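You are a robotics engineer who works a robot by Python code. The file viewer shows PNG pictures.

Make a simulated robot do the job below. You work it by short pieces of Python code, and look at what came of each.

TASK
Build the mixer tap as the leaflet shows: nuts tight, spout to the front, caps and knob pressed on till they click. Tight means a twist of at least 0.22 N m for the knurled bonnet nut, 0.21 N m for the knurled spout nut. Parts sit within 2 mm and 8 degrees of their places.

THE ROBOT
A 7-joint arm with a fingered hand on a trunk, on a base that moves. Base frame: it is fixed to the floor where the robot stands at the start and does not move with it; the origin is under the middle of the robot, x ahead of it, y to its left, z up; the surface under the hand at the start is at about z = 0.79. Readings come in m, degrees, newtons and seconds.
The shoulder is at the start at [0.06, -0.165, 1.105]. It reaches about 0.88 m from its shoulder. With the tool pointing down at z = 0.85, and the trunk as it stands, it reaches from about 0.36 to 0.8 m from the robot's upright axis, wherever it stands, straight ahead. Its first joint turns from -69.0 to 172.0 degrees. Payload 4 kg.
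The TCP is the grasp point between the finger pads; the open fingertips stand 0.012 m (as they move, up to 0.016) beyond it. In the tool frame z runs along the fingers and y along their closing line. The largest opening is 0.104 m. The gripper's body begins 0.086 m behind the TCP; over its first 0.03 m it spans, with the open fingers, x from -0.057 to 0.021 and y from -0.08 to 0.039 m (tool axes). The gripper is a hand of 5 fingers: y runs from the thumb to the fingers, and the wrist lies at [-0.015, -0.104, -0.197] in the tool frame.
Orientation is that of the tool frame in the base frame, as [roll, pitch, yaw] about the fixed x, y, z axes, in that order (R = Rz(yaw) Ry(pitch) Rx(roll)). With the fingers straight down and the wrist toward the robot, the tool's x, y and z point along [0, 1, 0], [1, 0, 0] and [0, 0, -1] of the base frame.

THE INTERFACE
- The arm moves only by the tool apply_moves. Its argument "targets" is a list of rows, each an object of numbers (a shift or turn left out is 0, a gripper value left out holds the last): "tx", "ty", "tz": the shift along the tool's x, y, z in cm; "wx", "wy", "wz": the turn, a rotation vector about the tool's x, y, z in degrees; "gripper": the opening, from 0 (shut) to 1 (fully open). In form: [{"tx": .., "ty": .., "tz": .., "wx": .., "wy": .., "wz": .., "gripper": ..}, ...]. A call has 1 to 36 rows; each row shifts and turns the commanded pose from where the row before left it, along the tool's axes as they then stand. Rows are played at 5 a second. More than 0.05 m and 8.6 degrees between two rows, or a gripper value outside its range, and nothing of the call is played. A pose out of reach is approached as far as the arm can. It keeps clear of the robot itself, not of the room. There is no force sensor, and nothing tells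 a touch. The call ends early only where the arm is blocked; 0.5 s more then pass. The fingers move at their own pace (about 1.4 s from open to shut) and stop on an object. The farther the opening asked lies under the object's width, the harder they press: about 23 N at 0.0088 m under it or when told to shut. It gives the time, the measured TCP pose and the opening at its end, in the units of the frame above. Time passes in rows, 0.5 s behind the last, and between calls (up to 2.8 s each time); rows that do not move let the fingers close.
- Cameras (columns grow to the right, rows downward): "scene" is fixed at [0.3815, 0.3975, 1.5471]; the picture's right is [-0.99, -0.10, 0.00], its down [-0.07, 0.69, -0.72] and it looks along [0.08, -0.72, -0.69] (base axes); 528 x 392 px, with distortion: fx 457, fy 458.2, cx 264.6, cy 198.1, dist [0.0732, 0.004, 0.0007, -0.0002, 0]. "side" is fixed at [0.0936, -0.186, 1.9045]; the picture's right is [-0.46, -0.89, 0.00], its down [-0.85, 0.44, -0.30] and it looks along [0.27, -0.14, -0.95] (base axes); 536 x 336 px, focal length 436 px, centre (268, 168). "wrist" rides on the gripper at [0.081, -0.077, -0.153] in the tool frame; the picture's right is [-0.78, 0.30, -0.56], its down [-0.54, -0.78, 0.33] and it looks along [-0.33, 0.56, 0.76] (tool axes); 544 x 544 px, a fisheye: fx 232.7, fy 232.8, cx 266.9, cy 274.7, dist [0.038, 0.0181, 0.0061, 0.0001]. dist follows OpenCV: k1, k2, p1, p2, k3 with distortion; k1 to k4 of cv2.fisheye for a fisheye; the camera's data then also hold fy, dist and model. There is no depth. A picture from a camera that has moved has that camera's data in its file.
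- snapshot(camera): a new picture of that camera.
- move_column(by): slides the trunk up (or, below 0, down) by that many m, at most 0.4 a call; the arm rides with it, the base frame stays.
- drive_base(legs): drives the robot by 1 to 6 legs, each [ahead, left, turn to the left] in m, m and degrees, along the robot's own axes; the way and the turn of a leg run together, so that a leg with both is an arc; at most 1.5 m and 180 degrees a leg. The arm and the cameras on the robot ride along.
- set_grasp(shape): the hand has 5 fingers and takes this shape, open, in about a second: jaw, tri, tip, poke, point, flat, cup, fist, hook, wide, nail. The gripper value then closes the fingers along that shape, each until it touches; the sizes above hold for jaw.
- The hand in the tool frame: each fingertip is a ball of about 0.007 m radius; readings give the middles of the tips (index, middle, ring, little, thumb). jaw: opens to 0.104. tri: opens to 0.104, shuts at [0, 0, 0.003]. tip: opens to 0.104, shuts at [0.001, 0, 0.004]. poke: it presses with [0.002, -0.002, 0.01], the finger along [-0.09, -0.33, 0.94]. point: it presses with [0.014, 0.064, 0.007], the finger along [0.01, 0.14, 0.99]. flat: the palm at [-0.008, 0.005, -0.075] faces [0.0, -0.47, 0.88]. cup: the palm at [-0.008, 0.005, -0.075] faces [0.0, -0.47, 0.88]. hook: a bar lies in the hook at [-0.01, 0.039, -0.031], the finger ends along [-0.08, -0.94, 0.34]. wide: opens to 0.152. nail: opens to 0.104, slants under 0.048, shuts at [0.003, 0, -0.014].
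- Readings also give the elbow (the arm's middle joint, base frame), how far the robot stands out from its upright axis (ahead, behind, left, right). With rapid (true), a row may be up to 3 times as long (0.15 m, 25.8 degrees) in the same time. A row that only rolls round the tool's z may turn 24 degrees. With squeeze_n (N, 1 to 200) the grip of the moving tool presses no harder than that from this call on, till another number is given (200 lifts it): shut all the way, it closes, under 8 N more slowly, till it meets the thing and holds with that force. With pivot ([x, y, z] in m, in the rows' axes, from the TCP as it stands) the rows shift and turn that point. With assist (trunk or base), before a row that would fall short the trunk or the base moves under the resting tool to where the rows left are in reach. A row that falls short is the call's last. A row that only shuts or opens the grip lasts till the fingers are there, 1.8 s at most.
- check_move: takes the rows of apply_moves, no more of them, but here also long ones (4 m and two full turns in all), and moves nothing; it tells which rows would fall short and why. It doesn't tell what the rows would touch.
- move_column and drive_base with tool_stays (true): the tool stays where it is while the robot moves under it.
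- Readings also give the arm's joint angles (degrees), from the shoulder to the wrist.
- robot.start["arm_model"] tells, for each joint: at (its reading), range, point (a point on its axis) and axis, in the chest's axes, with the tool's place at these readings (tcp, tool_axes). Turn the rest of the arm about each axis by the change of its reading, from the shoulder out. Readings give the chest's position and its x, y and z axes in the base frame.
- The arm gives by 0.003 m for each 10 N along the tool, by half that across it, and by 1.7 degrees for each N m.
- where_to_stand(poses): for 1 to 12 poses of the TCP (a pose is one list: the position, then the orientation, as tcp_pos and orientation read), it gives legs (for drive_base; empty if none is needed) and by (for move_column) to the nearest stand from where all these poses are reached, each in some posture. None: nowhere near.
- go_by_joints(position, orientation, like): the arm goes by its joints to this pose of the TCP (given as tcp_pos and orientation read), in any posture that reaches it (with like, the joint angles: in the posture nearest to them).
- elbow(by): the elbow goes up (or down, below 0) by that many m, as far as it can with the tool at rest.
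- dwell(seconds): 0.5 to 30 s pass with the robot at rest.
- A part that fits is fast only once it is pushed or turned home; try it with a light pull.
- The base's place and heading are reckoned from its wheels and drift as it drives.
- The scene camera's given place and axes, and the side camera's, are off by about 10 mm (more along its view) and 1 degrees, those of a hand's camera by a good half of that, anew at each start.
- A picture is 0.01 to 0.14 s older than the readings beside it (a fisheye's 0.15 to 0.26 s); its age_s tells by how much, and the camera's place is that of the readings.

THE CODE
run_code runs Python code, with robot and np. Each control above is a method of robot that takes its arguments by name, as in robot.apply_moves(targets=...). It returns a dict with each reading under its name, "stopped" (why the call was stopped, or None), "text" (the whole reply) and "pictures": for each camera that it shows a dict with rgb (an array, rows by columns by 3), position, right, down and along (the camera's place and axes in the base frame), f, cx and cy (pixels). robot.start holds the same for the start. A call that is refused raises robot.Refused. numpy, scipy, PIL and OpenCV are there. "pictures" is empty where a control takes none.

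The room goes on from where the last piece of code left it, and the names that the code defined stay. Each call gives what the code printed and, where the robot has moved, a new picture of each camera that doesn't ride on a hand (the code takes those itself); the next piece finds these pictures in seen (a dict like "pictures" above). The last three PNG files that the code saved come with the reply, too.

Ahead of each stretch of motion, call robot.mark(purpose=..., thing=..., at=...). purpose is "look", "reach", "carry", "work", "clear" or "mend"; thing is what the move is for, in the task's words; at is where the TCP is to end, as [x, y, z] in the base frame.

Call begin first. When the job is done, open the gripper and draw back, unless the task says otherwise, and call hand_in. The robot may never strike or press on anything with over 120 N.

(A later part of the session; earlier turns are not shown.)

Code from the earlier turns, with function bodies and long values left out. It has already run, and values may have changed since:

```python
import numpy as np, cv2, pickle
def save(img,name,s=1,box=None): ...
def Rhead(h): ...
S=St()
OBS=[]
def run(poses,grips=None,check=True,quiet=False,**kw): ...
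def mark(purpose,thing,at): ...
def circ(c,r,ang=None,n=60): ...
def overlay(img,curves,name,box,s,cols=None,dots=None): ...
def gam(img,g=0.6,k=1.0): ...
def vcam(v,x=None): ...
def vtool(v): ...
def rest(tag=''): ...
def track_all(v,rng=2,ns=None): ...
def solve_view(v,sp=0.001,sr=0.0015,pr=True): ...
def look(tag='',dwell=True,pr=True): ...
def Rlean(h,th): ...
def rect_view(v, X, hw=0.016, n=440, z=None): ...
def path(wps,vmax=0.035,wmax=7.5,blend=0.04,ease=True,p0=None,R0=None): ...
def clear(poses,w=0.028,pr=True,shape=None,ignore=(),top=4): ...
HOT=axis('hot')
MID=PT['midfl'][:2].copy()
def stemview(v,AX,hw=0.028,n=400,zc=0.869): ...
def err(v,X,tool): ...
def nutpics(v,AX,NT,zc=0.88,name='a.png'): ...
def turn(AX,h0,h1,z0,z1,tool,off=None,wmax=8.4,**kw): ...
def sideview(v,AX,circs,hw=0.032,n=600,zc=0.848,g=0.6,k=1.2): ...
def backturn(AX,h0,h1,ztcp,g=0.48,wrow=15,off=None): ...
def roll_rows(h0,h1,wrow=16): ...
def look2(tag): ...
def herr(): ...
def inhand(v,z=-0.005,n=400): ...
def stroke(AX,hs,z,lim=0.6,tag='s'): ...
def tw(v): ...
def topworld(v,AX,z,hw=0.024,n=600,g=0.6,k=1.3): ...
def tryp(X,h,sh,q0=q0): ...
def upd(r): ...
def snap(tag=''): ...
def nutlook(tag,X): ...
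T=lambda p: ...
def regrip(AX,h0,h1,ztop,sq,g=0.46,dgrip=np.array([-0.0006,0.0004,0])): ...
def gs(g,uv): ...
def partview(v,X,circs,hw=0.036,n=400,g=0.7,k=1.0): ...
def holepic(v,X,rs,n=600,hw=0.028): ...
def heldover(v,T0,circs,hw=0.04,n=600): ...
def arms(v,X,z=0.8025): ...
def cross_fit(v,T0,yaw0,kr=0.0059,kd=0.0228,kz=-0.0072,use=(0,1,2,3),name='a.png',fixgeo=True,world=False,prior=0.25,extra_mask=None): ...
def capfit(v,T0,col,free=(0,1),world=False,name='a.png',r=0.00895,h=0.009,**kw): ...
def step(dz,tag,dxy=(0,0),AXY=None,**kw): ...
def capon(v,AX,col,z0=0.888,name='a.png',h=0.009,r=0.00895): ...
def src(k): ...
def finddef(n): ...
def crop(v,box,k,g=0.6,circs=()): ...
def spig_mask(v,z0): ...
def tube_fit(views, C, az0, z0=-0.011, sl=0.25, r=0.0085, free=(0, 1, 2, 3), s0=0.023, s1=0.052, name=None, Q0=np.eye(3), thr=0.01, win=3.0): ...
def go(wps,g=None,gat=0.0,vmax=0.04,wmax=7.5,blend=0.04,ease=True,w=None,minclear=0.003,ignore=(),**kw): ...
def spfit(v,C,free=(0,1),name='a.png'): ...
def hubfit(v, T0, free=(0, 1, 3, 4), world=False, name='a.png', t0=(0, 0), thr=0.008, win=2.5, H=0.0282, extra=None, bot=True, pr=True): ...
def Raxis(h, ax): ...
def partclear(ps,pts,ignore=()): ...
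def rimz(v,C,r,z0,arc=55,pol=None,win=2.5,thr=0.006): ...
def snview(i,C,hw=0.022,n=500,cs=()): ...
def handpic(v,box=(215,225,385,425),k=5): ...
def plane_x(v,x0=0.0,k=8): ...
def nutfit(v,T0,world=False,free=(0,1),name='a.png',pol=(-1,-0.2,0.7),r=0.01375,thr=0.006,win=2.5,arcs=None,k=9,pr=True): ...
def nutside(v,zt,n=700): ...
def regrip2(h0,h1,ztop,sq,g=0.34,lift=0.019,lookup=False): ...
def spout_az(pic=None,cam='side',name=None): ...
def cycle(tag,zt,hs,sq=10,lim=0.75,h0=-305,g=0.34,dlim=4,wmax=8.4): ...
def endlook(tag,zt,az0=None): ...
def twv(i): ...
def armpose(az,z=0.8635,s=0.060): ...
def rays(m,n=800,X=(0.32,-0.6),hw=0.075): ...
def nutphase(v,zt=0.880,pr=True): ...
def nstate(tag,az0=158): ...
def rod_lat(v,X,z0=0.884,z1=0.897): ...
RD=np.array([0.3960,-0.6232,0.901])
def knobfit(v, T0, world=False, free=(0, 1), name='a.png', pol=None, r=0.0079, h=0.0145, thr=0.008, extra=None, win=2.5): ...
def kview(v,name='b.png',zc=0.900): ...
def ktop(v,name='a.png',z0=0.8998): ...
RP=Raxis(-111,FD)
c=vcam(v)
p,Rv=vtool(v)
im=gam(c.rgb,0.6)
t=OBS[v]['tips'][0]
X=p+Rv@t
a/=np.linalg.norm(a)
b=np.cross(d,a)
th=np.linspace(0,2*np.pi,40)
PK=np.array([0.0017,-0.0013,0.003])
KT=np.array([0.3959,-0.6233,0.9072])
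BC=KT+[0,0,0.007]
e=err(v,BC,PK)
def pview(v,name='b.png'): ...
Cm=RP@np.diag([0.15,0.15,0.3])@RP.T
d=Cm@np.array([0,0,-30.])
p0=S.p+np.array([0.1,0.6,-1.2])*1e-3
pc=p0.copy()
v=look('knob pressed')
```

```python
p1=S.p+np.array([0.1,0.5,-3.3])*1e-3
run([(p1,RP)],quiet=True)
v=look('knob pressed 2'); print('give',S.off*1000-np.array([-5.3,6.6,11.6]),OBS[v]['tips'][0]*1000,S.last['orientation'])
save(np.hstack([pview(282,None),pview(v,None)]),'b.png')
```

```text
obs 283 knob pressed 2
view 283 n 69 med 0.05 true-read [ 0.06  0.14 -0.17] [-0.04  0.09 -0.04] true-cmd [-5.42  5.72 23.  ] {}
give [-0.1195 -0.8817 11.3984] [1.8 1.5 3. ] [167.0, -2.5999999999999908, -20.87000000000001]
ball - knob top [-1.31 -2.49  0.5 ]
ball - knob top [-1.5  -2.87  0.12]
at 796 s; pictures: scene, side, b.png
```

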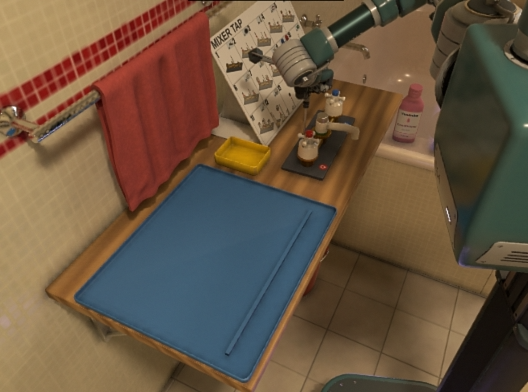

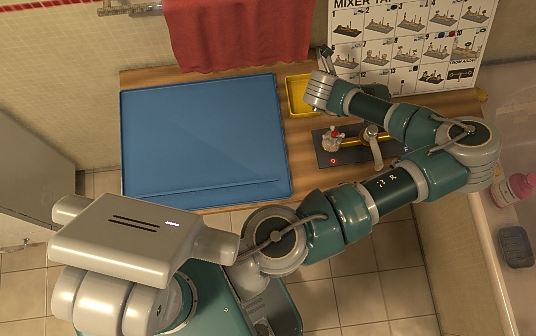

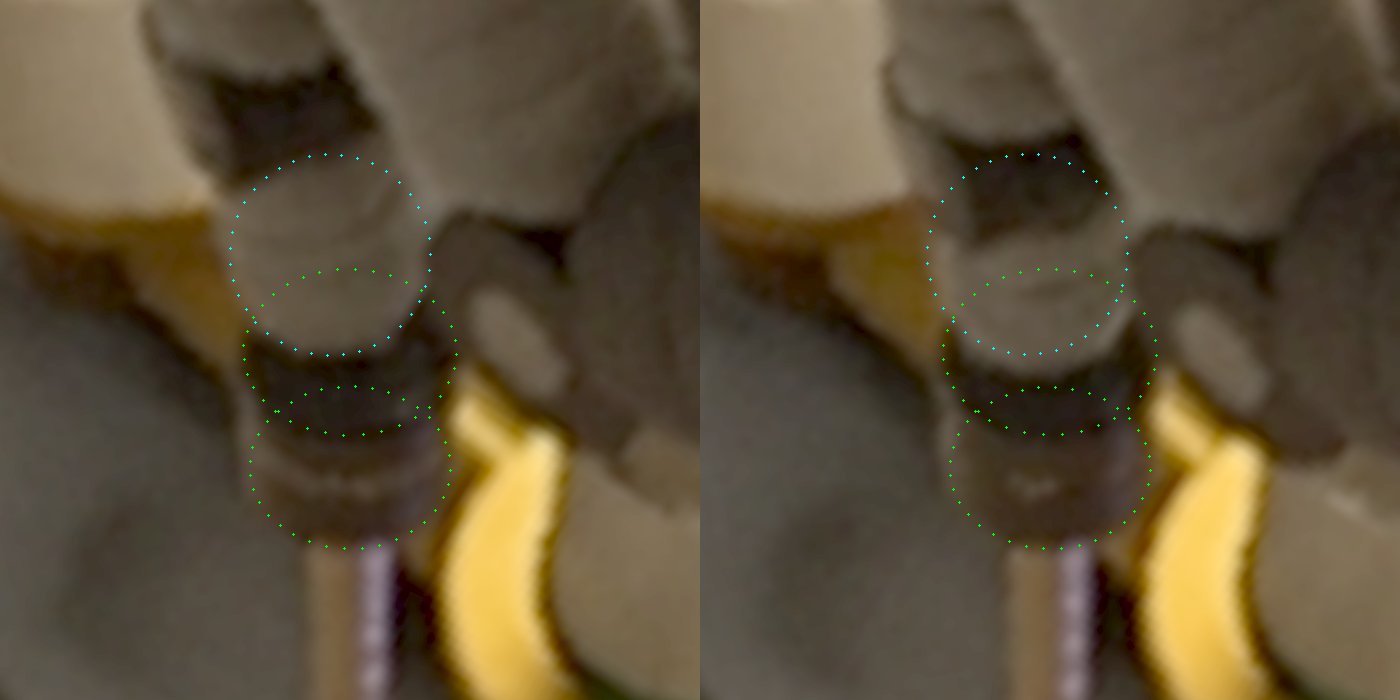

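```python
R=Rhead(-111); OFFK=np.array([-0.0052,0.0074,0.0118]); S.off=OFFK.copy()
KM=np.r_[KT[:2],0.9002]; KMT=np.array([-0.0006,0.0003,0.0048])
low=KM-R@KMT-OFFK; up=low+[0,0,0.030]
mark('reach','black knob',low+OFFK)
run([(S.p+[0,0.0005,0.006],RP),(pc+[0,0,0.003],RP)]+path([(up,R,0.012)],p0=pc+[0,0,0.003],R0=RP,wmax=6),quiet=True)
upd(robot.set_grasp(shape='tri'))
ps=[(up,R)]*2+[(low+[0,0,z*1e-3],R) for z in (28,24,18,11,4,0.5)]
print(clear([(p+OFFK,Q) for p,Q in ps],0.06,pr=False,ignore=('rod',)))
run(ps,[0.25]+[None]*7,squeeze_n=200)
v=look('knob pinch open'); print(err(v,KM,KMT),OBS[v]['tips'][[0,1,4]]*1000); f=ktop(v,z0=0.9002); _=kview(v)
```

```text
{'snut2': (0.0355, 'tip1'), 'coldcr': (0.0405, 'tip1'), 'hub': (0.0434, 'tip1'), 'spigtip': (0.0459, 'tip1')}
t 802.2 tcp [ 0.3969 -0.6241  0.9051] head -110.9 err mm [-4.8  6.5 11.4] deg [0.16 0.15 0.13] w 0.0273 stop None
obs 284 knob pinch open
view 284 n 71 med 0.06 true-read [-0.79 -0.48  0.71] [ 0.03 -0.17 -0.05] true-cmd [-5.53  6.13 12.41] {}
[ 0.3312  1.2549 -1.1115] [[  7.4  20.6   3.1]
 [ -8.6  19.4   4.4]
 [  0.4 -20.7   3.2]]
knob mid [ 0.3959 -0.6234  0.9   ] tool [-0.7  -0.89  6.14] tilt [0. 0.] r 7.60 rms 0.24 n 78
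at 803 s; pictures: scene, side, a.png, b.png
```

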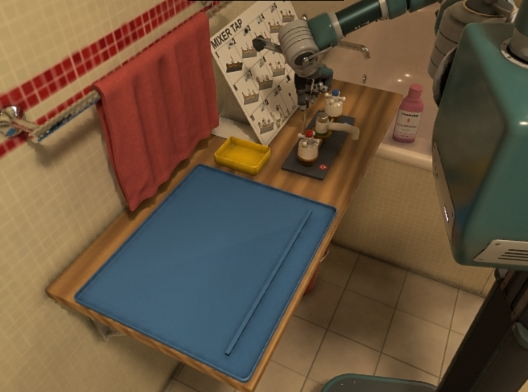

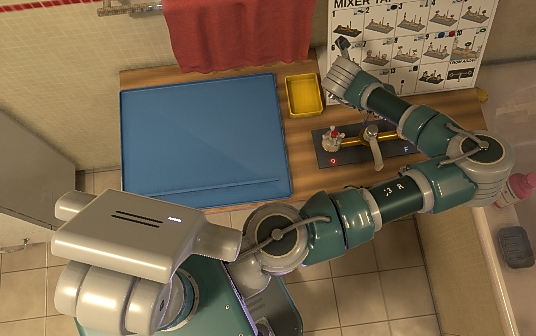

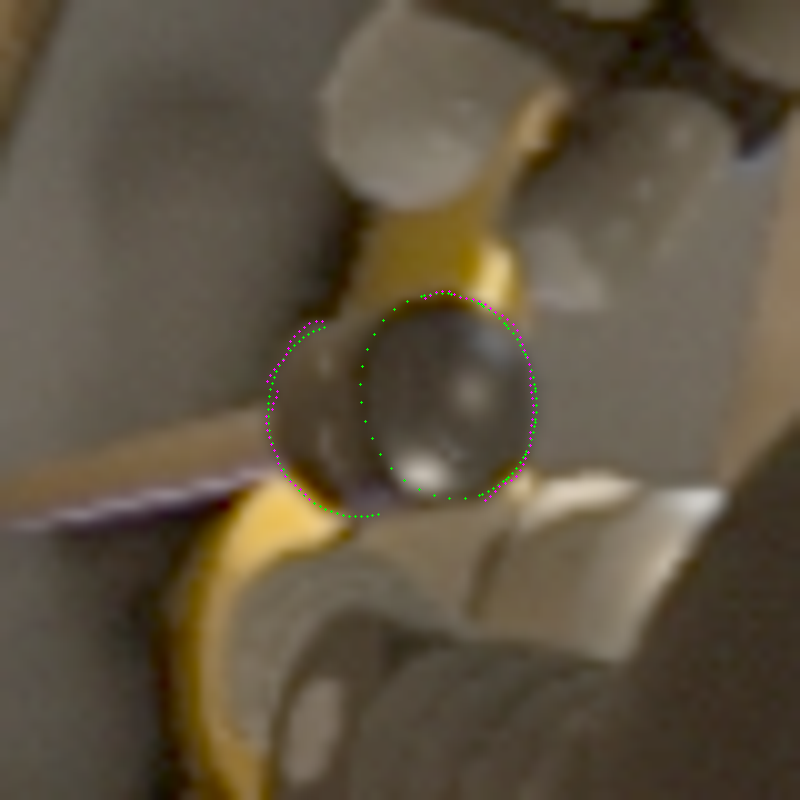

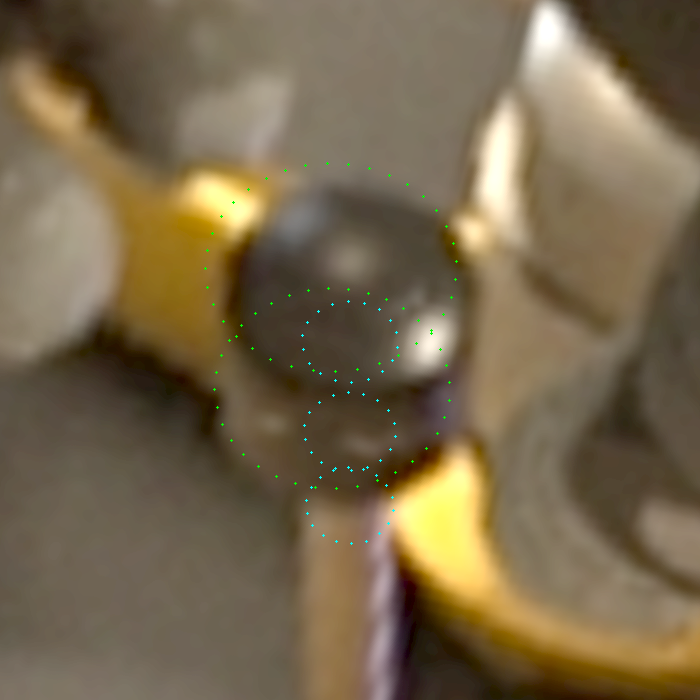

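```python
mark('work','black knob',KM+[0,0,0.008])
p1=S.p+np.array([0.3,1.1,-2.5])*1e-3
run([(p1,R),(p1,R)],[None,0.0],check=False,squeeze_n=3,quiet=True)
v=look('knob pinch',pr=False); vA=v; p,Rv=vtool(v); print(p,S.off*1000,S.last['width'],np.round(OBS[v]['tips'][[0,1,4]]*1000,1).tolist()); f=ktop(v,None,z0=0.9002)
v=step(5.0,'knob light pull'); f=ktop(v,'a.png',z0=0.9005)
def kv(v):
    vc=rect_view(v,KM,0.022,700); im=np.ascontiguousarray(gam(vc.rgb,0.55,1.1))
    for z in (0.007,-0.007):
        for q_ in vc.proj(circ(KM+[0,0,z],0.0076,n=36)): cv2.circle(im,tuple(np.round(q_).astype(int)),1,(0,255,0),-1)
    return im
save(np.hstack([kv(vA),kv(v)]),'b.png')
```

```text
obs 285 knob pinch
[ 0.3959 -0.6226  0.9027] [-6.1447  6.9161 11.5319] 0.0092 [[8.4, 11.4, 4.6], [-9.0, 9.3, 4.2], [0.1, -13.2, 2.7]]
knob mid [ 0.3959 -0.6234  0.9001] tool [0.26 0.75 2.62] tilt [0. 0.] r 7.60 rms 0.20 n 53
obs 286 knob light pull
knob light pull cmd z 0.8962 true z 0.9061 give 9.86 xy [ 396.2 -623. ] [[8.4, 11.4, 4.6], [-9.0, 9.3, 4.2], [0.1, -13.2, 2.7]] 0.0086
knob mid [ 0.3959 -0.6234  0.9002] tool [-0.17  0.5   5.88] tilt [0. 0.] r 7.60 rms 0.14 n 60
at 806 s; pictures: scene, side, a.png, b.png
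```

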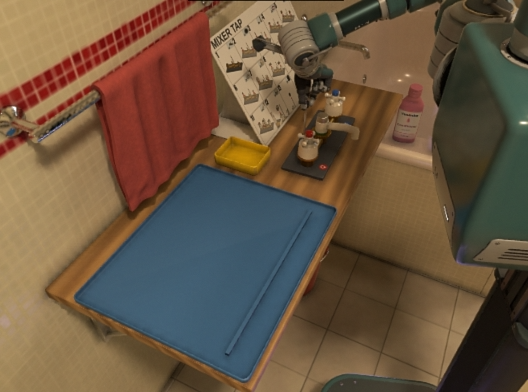

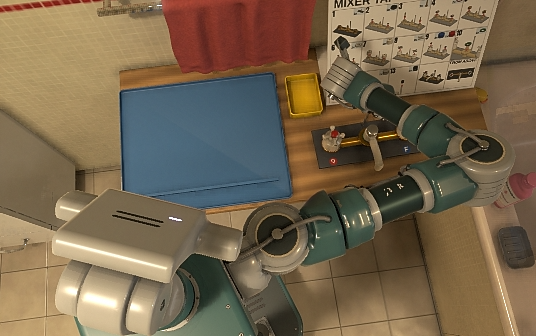

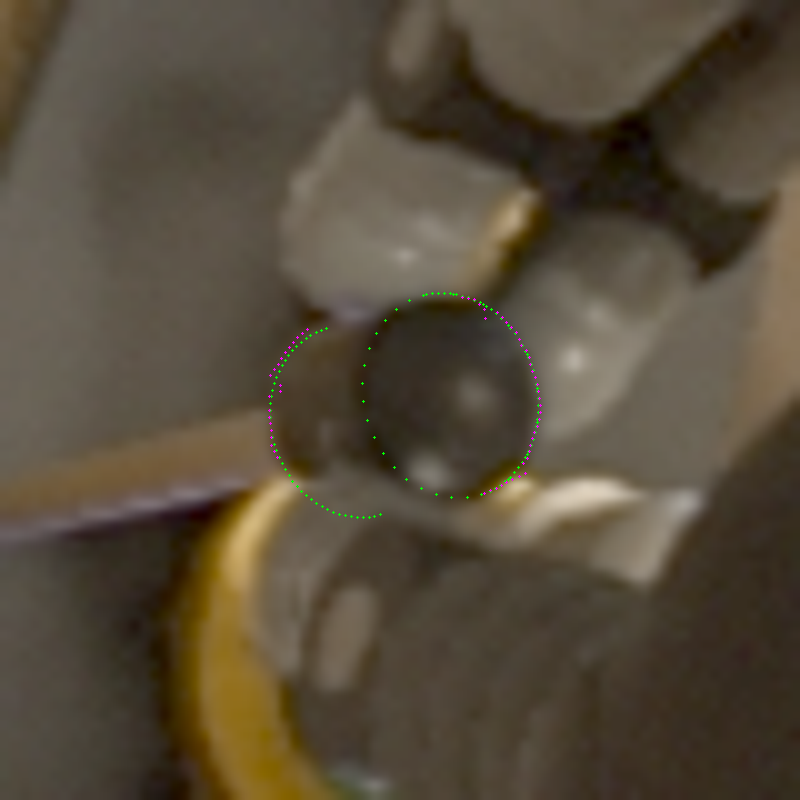

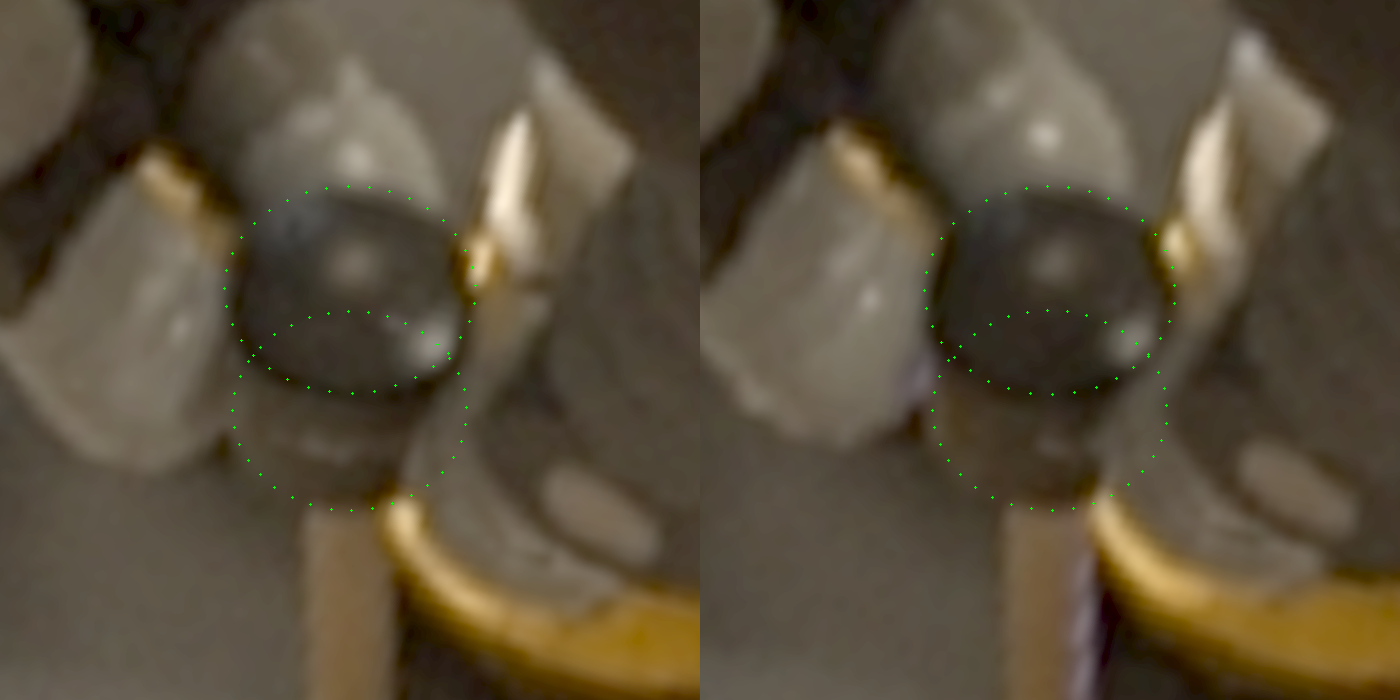

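```python
END=np.array([0.43,-0.47,0.985])
mark('clear','black knob',END+OFFK)
p0=S.p.copy()
ps=[(p0-[0,0,0.001],R)]*2+path([(p0+[0,0,0.035],R,0.015),(p0+[0.006,0.03,0.062],R,0.025)],p0=p0-[0,0,0.001],R0=R,blend=0.015)
gs=[0.32,None]+[None]*(len(ps)-2); gs[5]=1.0
print(len(ps),[round(p[2],3) for p,_ in ps],clear([(p+OFFK,Q) for p,Q in ps[5:]],0.104,pr=False,ignore=('rod',)))
run(ps,gs,squeeze_n=200)
v=look('tap done'); f=ktop(v,None,z0=0.9002); print('spout az',spout_az()+1.2)
save(gam(vcam(v).rgb,0.7),'a.png')
save(np.hstack([sideview(v,RD,[(0.0076,0.9072),(0.0076,0.8932)],hw=0.04,n=600,zc=0.885,g=0.6,k=1.1),sideview(v,HOT,[(0.009,0.8925),(0.009,0.8835),(0.024,0.831)],hw=0.045,n=600,zc=0.868,g=0.7)]),'b.png')
```

```text
8 [np.float64(0.895), np.float64(0.895), np.float64(0.901), np.float64(0.912), np.float64(0.925), np.float64(0.94), np.float64(0.952), np.float64(0.958)] {'hotcr': (0.0647, 'tipT'), 'hotcap': (0.0655, 'tipT'), 'coldcr': (0.0671, 'tip1'), 'coldcap': (0.0694, 'tip1')}
t 808.0 tcp [ 0.4018 -0.5932  0.9696] head -110.9 err mm [-6.3  6.3 11.4] deg [0.13 0.06 0.13] w 0.1025 stop None
obs 287 tap done
Traceback (most recent call last):
  File "code338", line 8, in <module>
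    v=look('tap done'); f=ktop(v,None,z0=0.9002); print('spout az',spout_az()+1.2)
  File "code30", line 5, in look
    k=track_all(v,3); solve_view(v,pr=False); k=track_all(v,1); solve_view(v,pr=pr); return v
TypeError: 'list' object is not callable
at 808 s; pictures: scene, side
```

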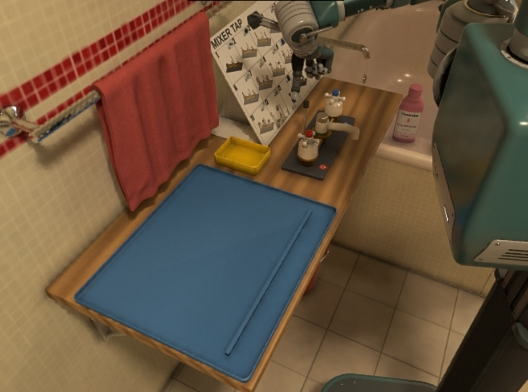

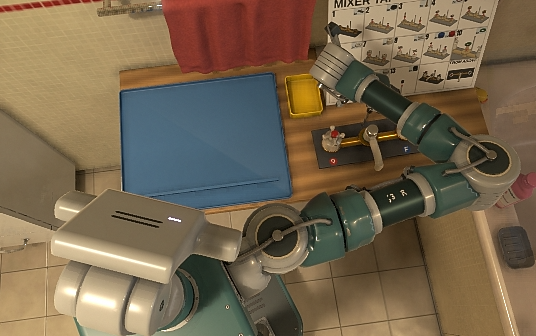

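```python
import re
found=None
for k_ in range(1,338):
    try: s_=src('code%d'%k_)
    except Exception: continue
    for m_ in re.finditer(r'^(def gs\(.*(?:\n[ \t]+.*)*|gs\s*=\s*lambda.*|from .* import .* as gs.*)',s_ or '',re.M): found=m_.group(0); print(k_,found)
exec(found,globals())
v=len(OBS)-1; track_all(v,3); solve_view(v,pr=False); track_all(v,1); solve_view(v)
f=ktop(v,None,z0=0.9002)
try: print('spout az',spout_az()+1.2)
except Exception as e: print(e)
save(gam(vcam(v).rgb,0.7),'a.png')
save(np.hstack([sideview(v,RD,[(0.0076,0.9072),(0.0076,0.8932)],hw=0.04,n=600,zc=0.885,g=0.6,k=1.1),sideview(v,HOT,[(0.009,0.8925),(0.009,0.8835),(0.024,0.831)],hw=0.045,n=600,zc=0.868,g=0.7)]),'b.png')
from PIL import Image
a_=Image.fromarray(seen['side']['rgb']).crop((300,95,440,185)).resize((980,630),Image.BICUBIC); b_=Image.fromarray(seen['scene']['rgb']).crop((272,80,372,180)).resize((630,630),Image.BICUBIC)
save(np.hstack([np.array(a_),np.array(b_)]),'c.png')
```

```text
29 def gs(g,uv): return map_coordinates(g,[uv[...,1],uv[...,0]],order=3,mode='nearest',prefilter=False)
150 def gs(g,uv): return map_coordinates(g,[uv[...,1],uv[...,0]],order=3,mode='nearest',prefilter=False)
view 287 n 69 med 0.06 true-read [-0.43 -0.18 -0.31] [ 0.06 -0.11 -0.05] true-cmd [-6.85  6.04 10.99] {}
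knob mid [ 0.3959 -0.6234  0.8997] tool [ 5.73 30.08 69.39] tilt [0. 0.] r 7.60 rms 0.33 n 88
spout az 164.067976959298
at 808 s; pictures: a.png, b.png, c.png
```

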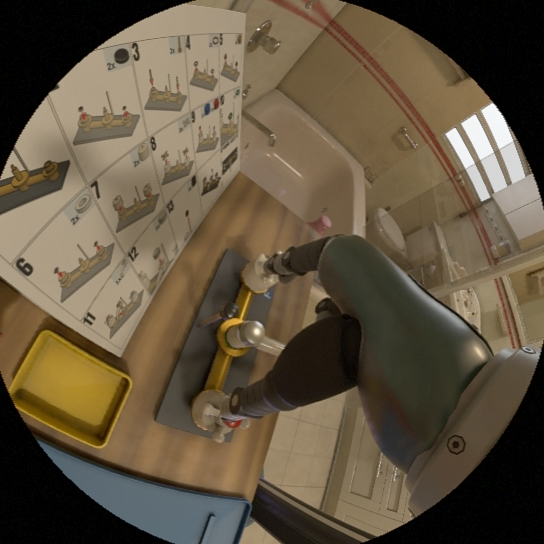

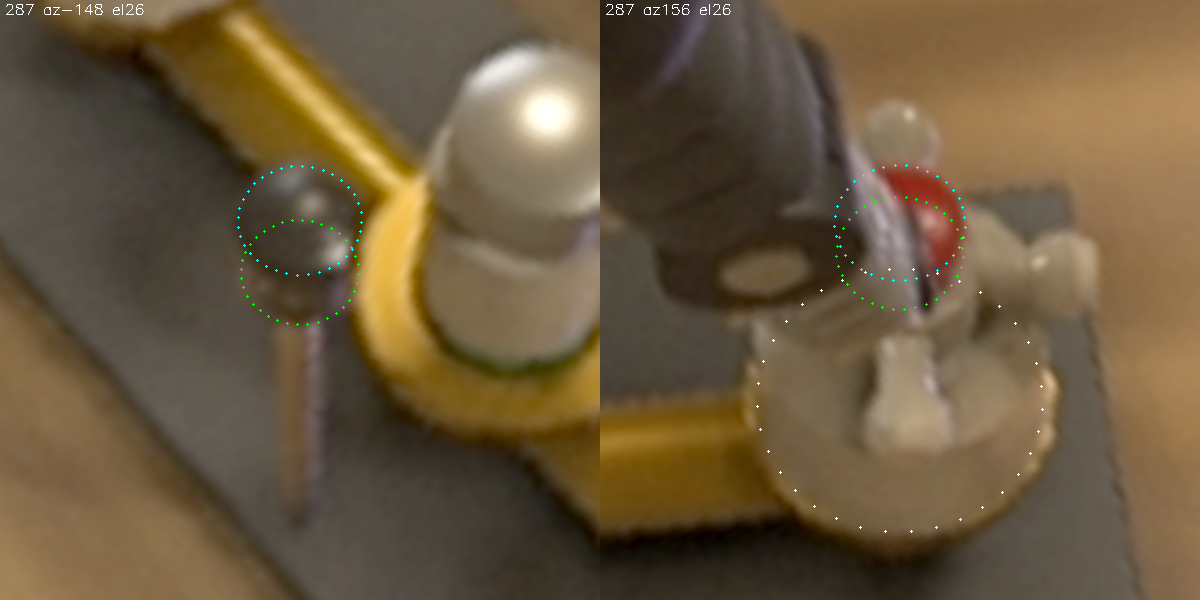

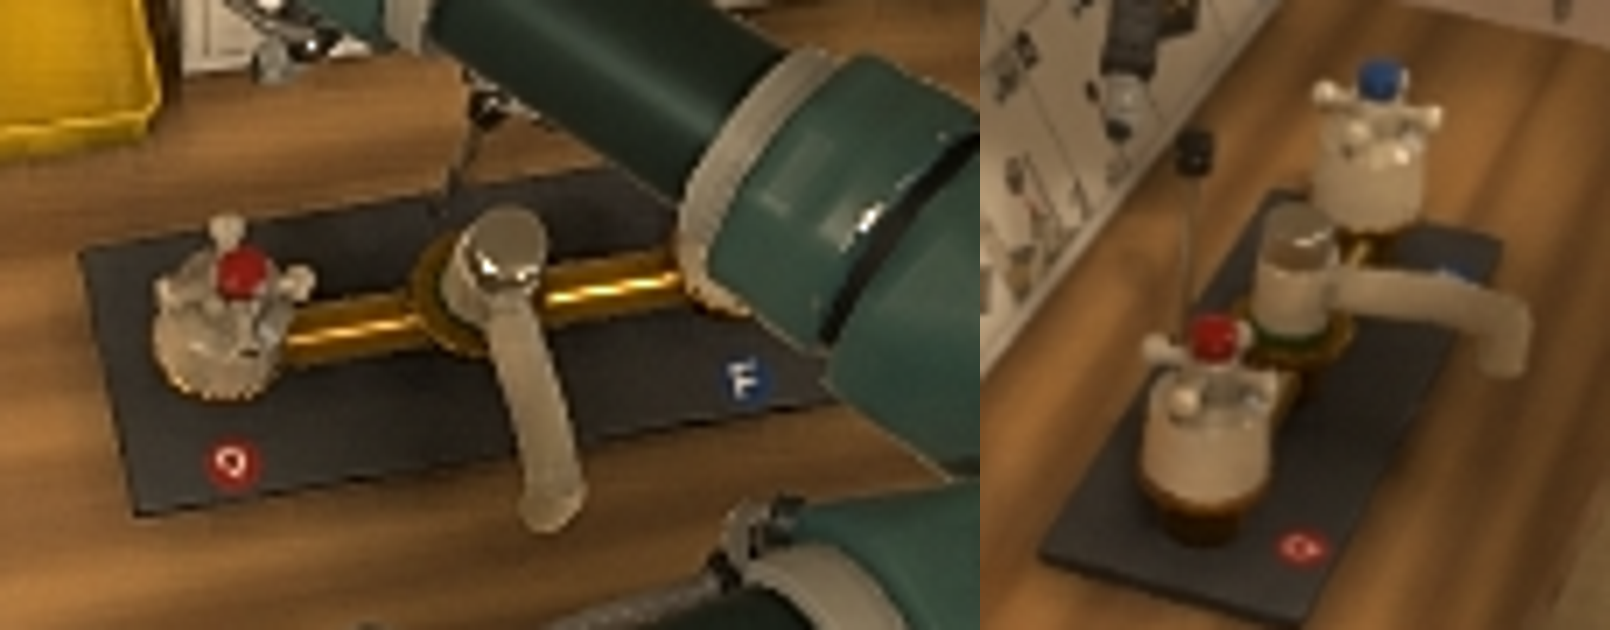

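```python
S.off=OFFK.copy()
go([(END,R)],vmax=0.04,w=0.104)
o=rest('end'); v=len(OBS)-1
try:
    track_all(v,3); solve_view(v,pr=False); track_all(v,1); solve_view(v)
except Exception as e: print(e)
save(gam(vcam(v).rgb,0.7),'a.png')
vc=rect_view(v,np.r_[MID[:2],0.85],0.14,900); save(gam(vc.rgb,0.7,1.1),'b.png')
sd=robot.snapshot(camera='side')['pictures']['side']['rgb']
save(np.array(Image.fromarray(sd).crop((300,0,500,190)).resize((1200,1140),Image.BICUBIC)),'c.png')
```

```text
t 809.8 tcp [ 0.4226 -0.4636  0.9971] head -110.8 err mm [-7.4  6.4 12.1] deg [0.13 0.06 0.23] w 0.0985 stop None
obs 288 end
view 288 n 62 med 0.04 true-read [-0.58 -0.04  0.35] [-0.01 -0.1  -0.15] true-cmd [-7.82  5.99 12.35] {}
at 810 s; pictures: scene, side, a.png, b.png, c.png
```

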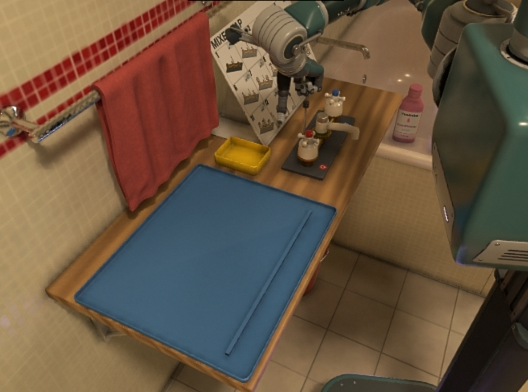

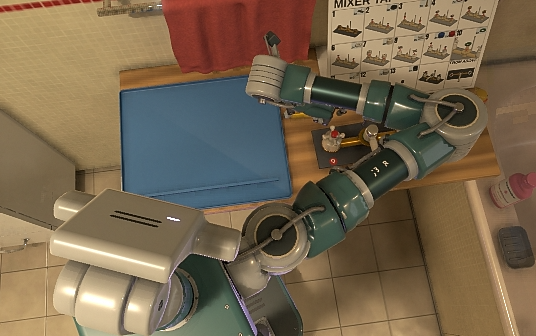

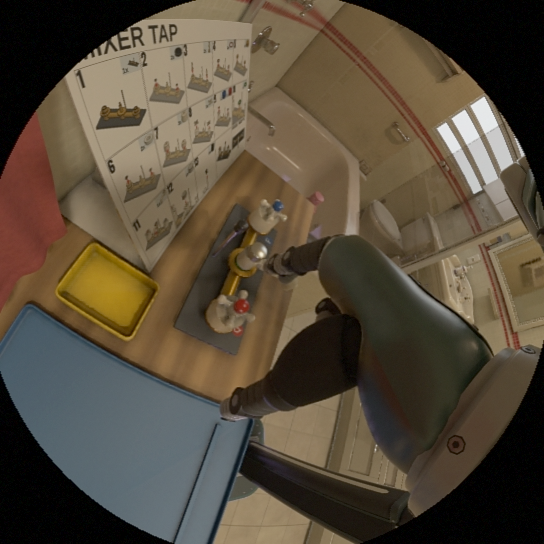

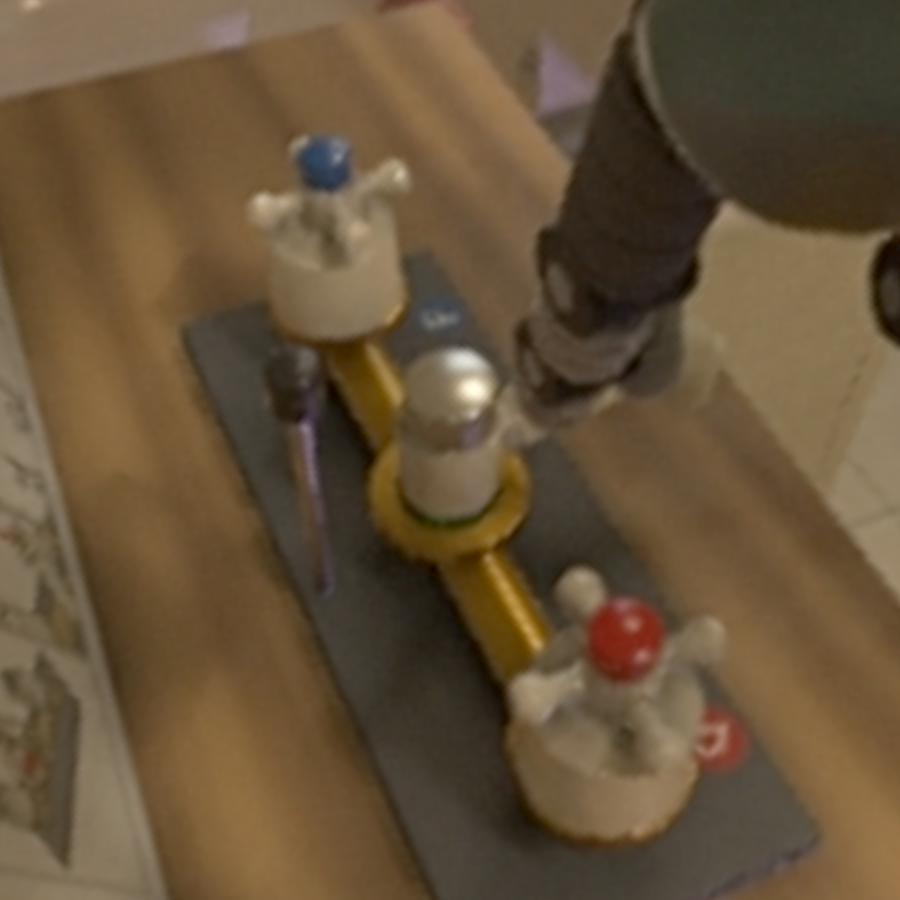

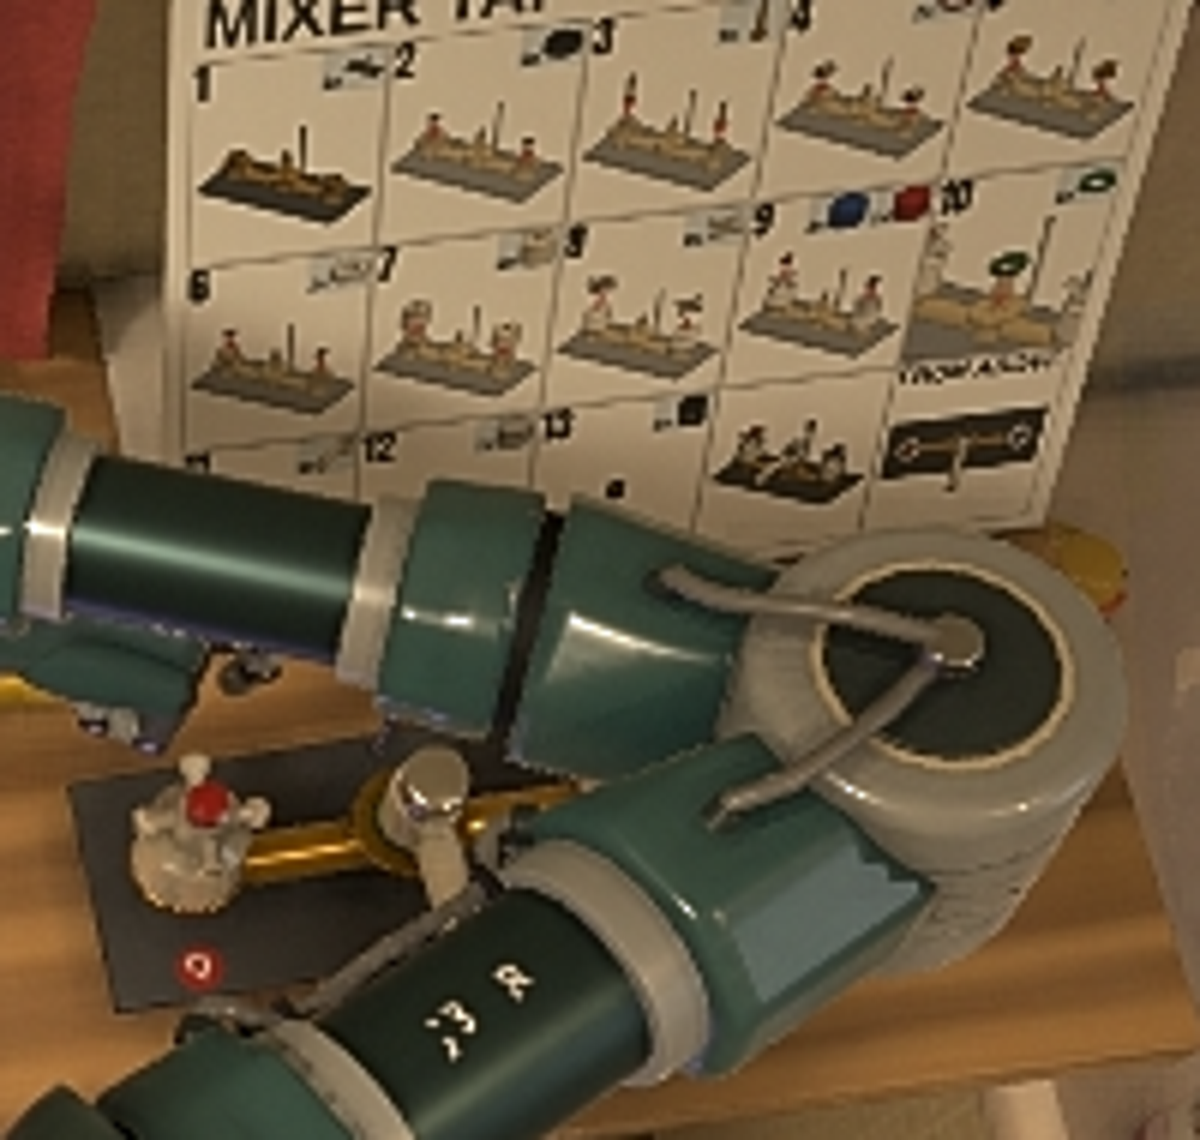

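Request:
hand_in()

```text
Handed in.
```

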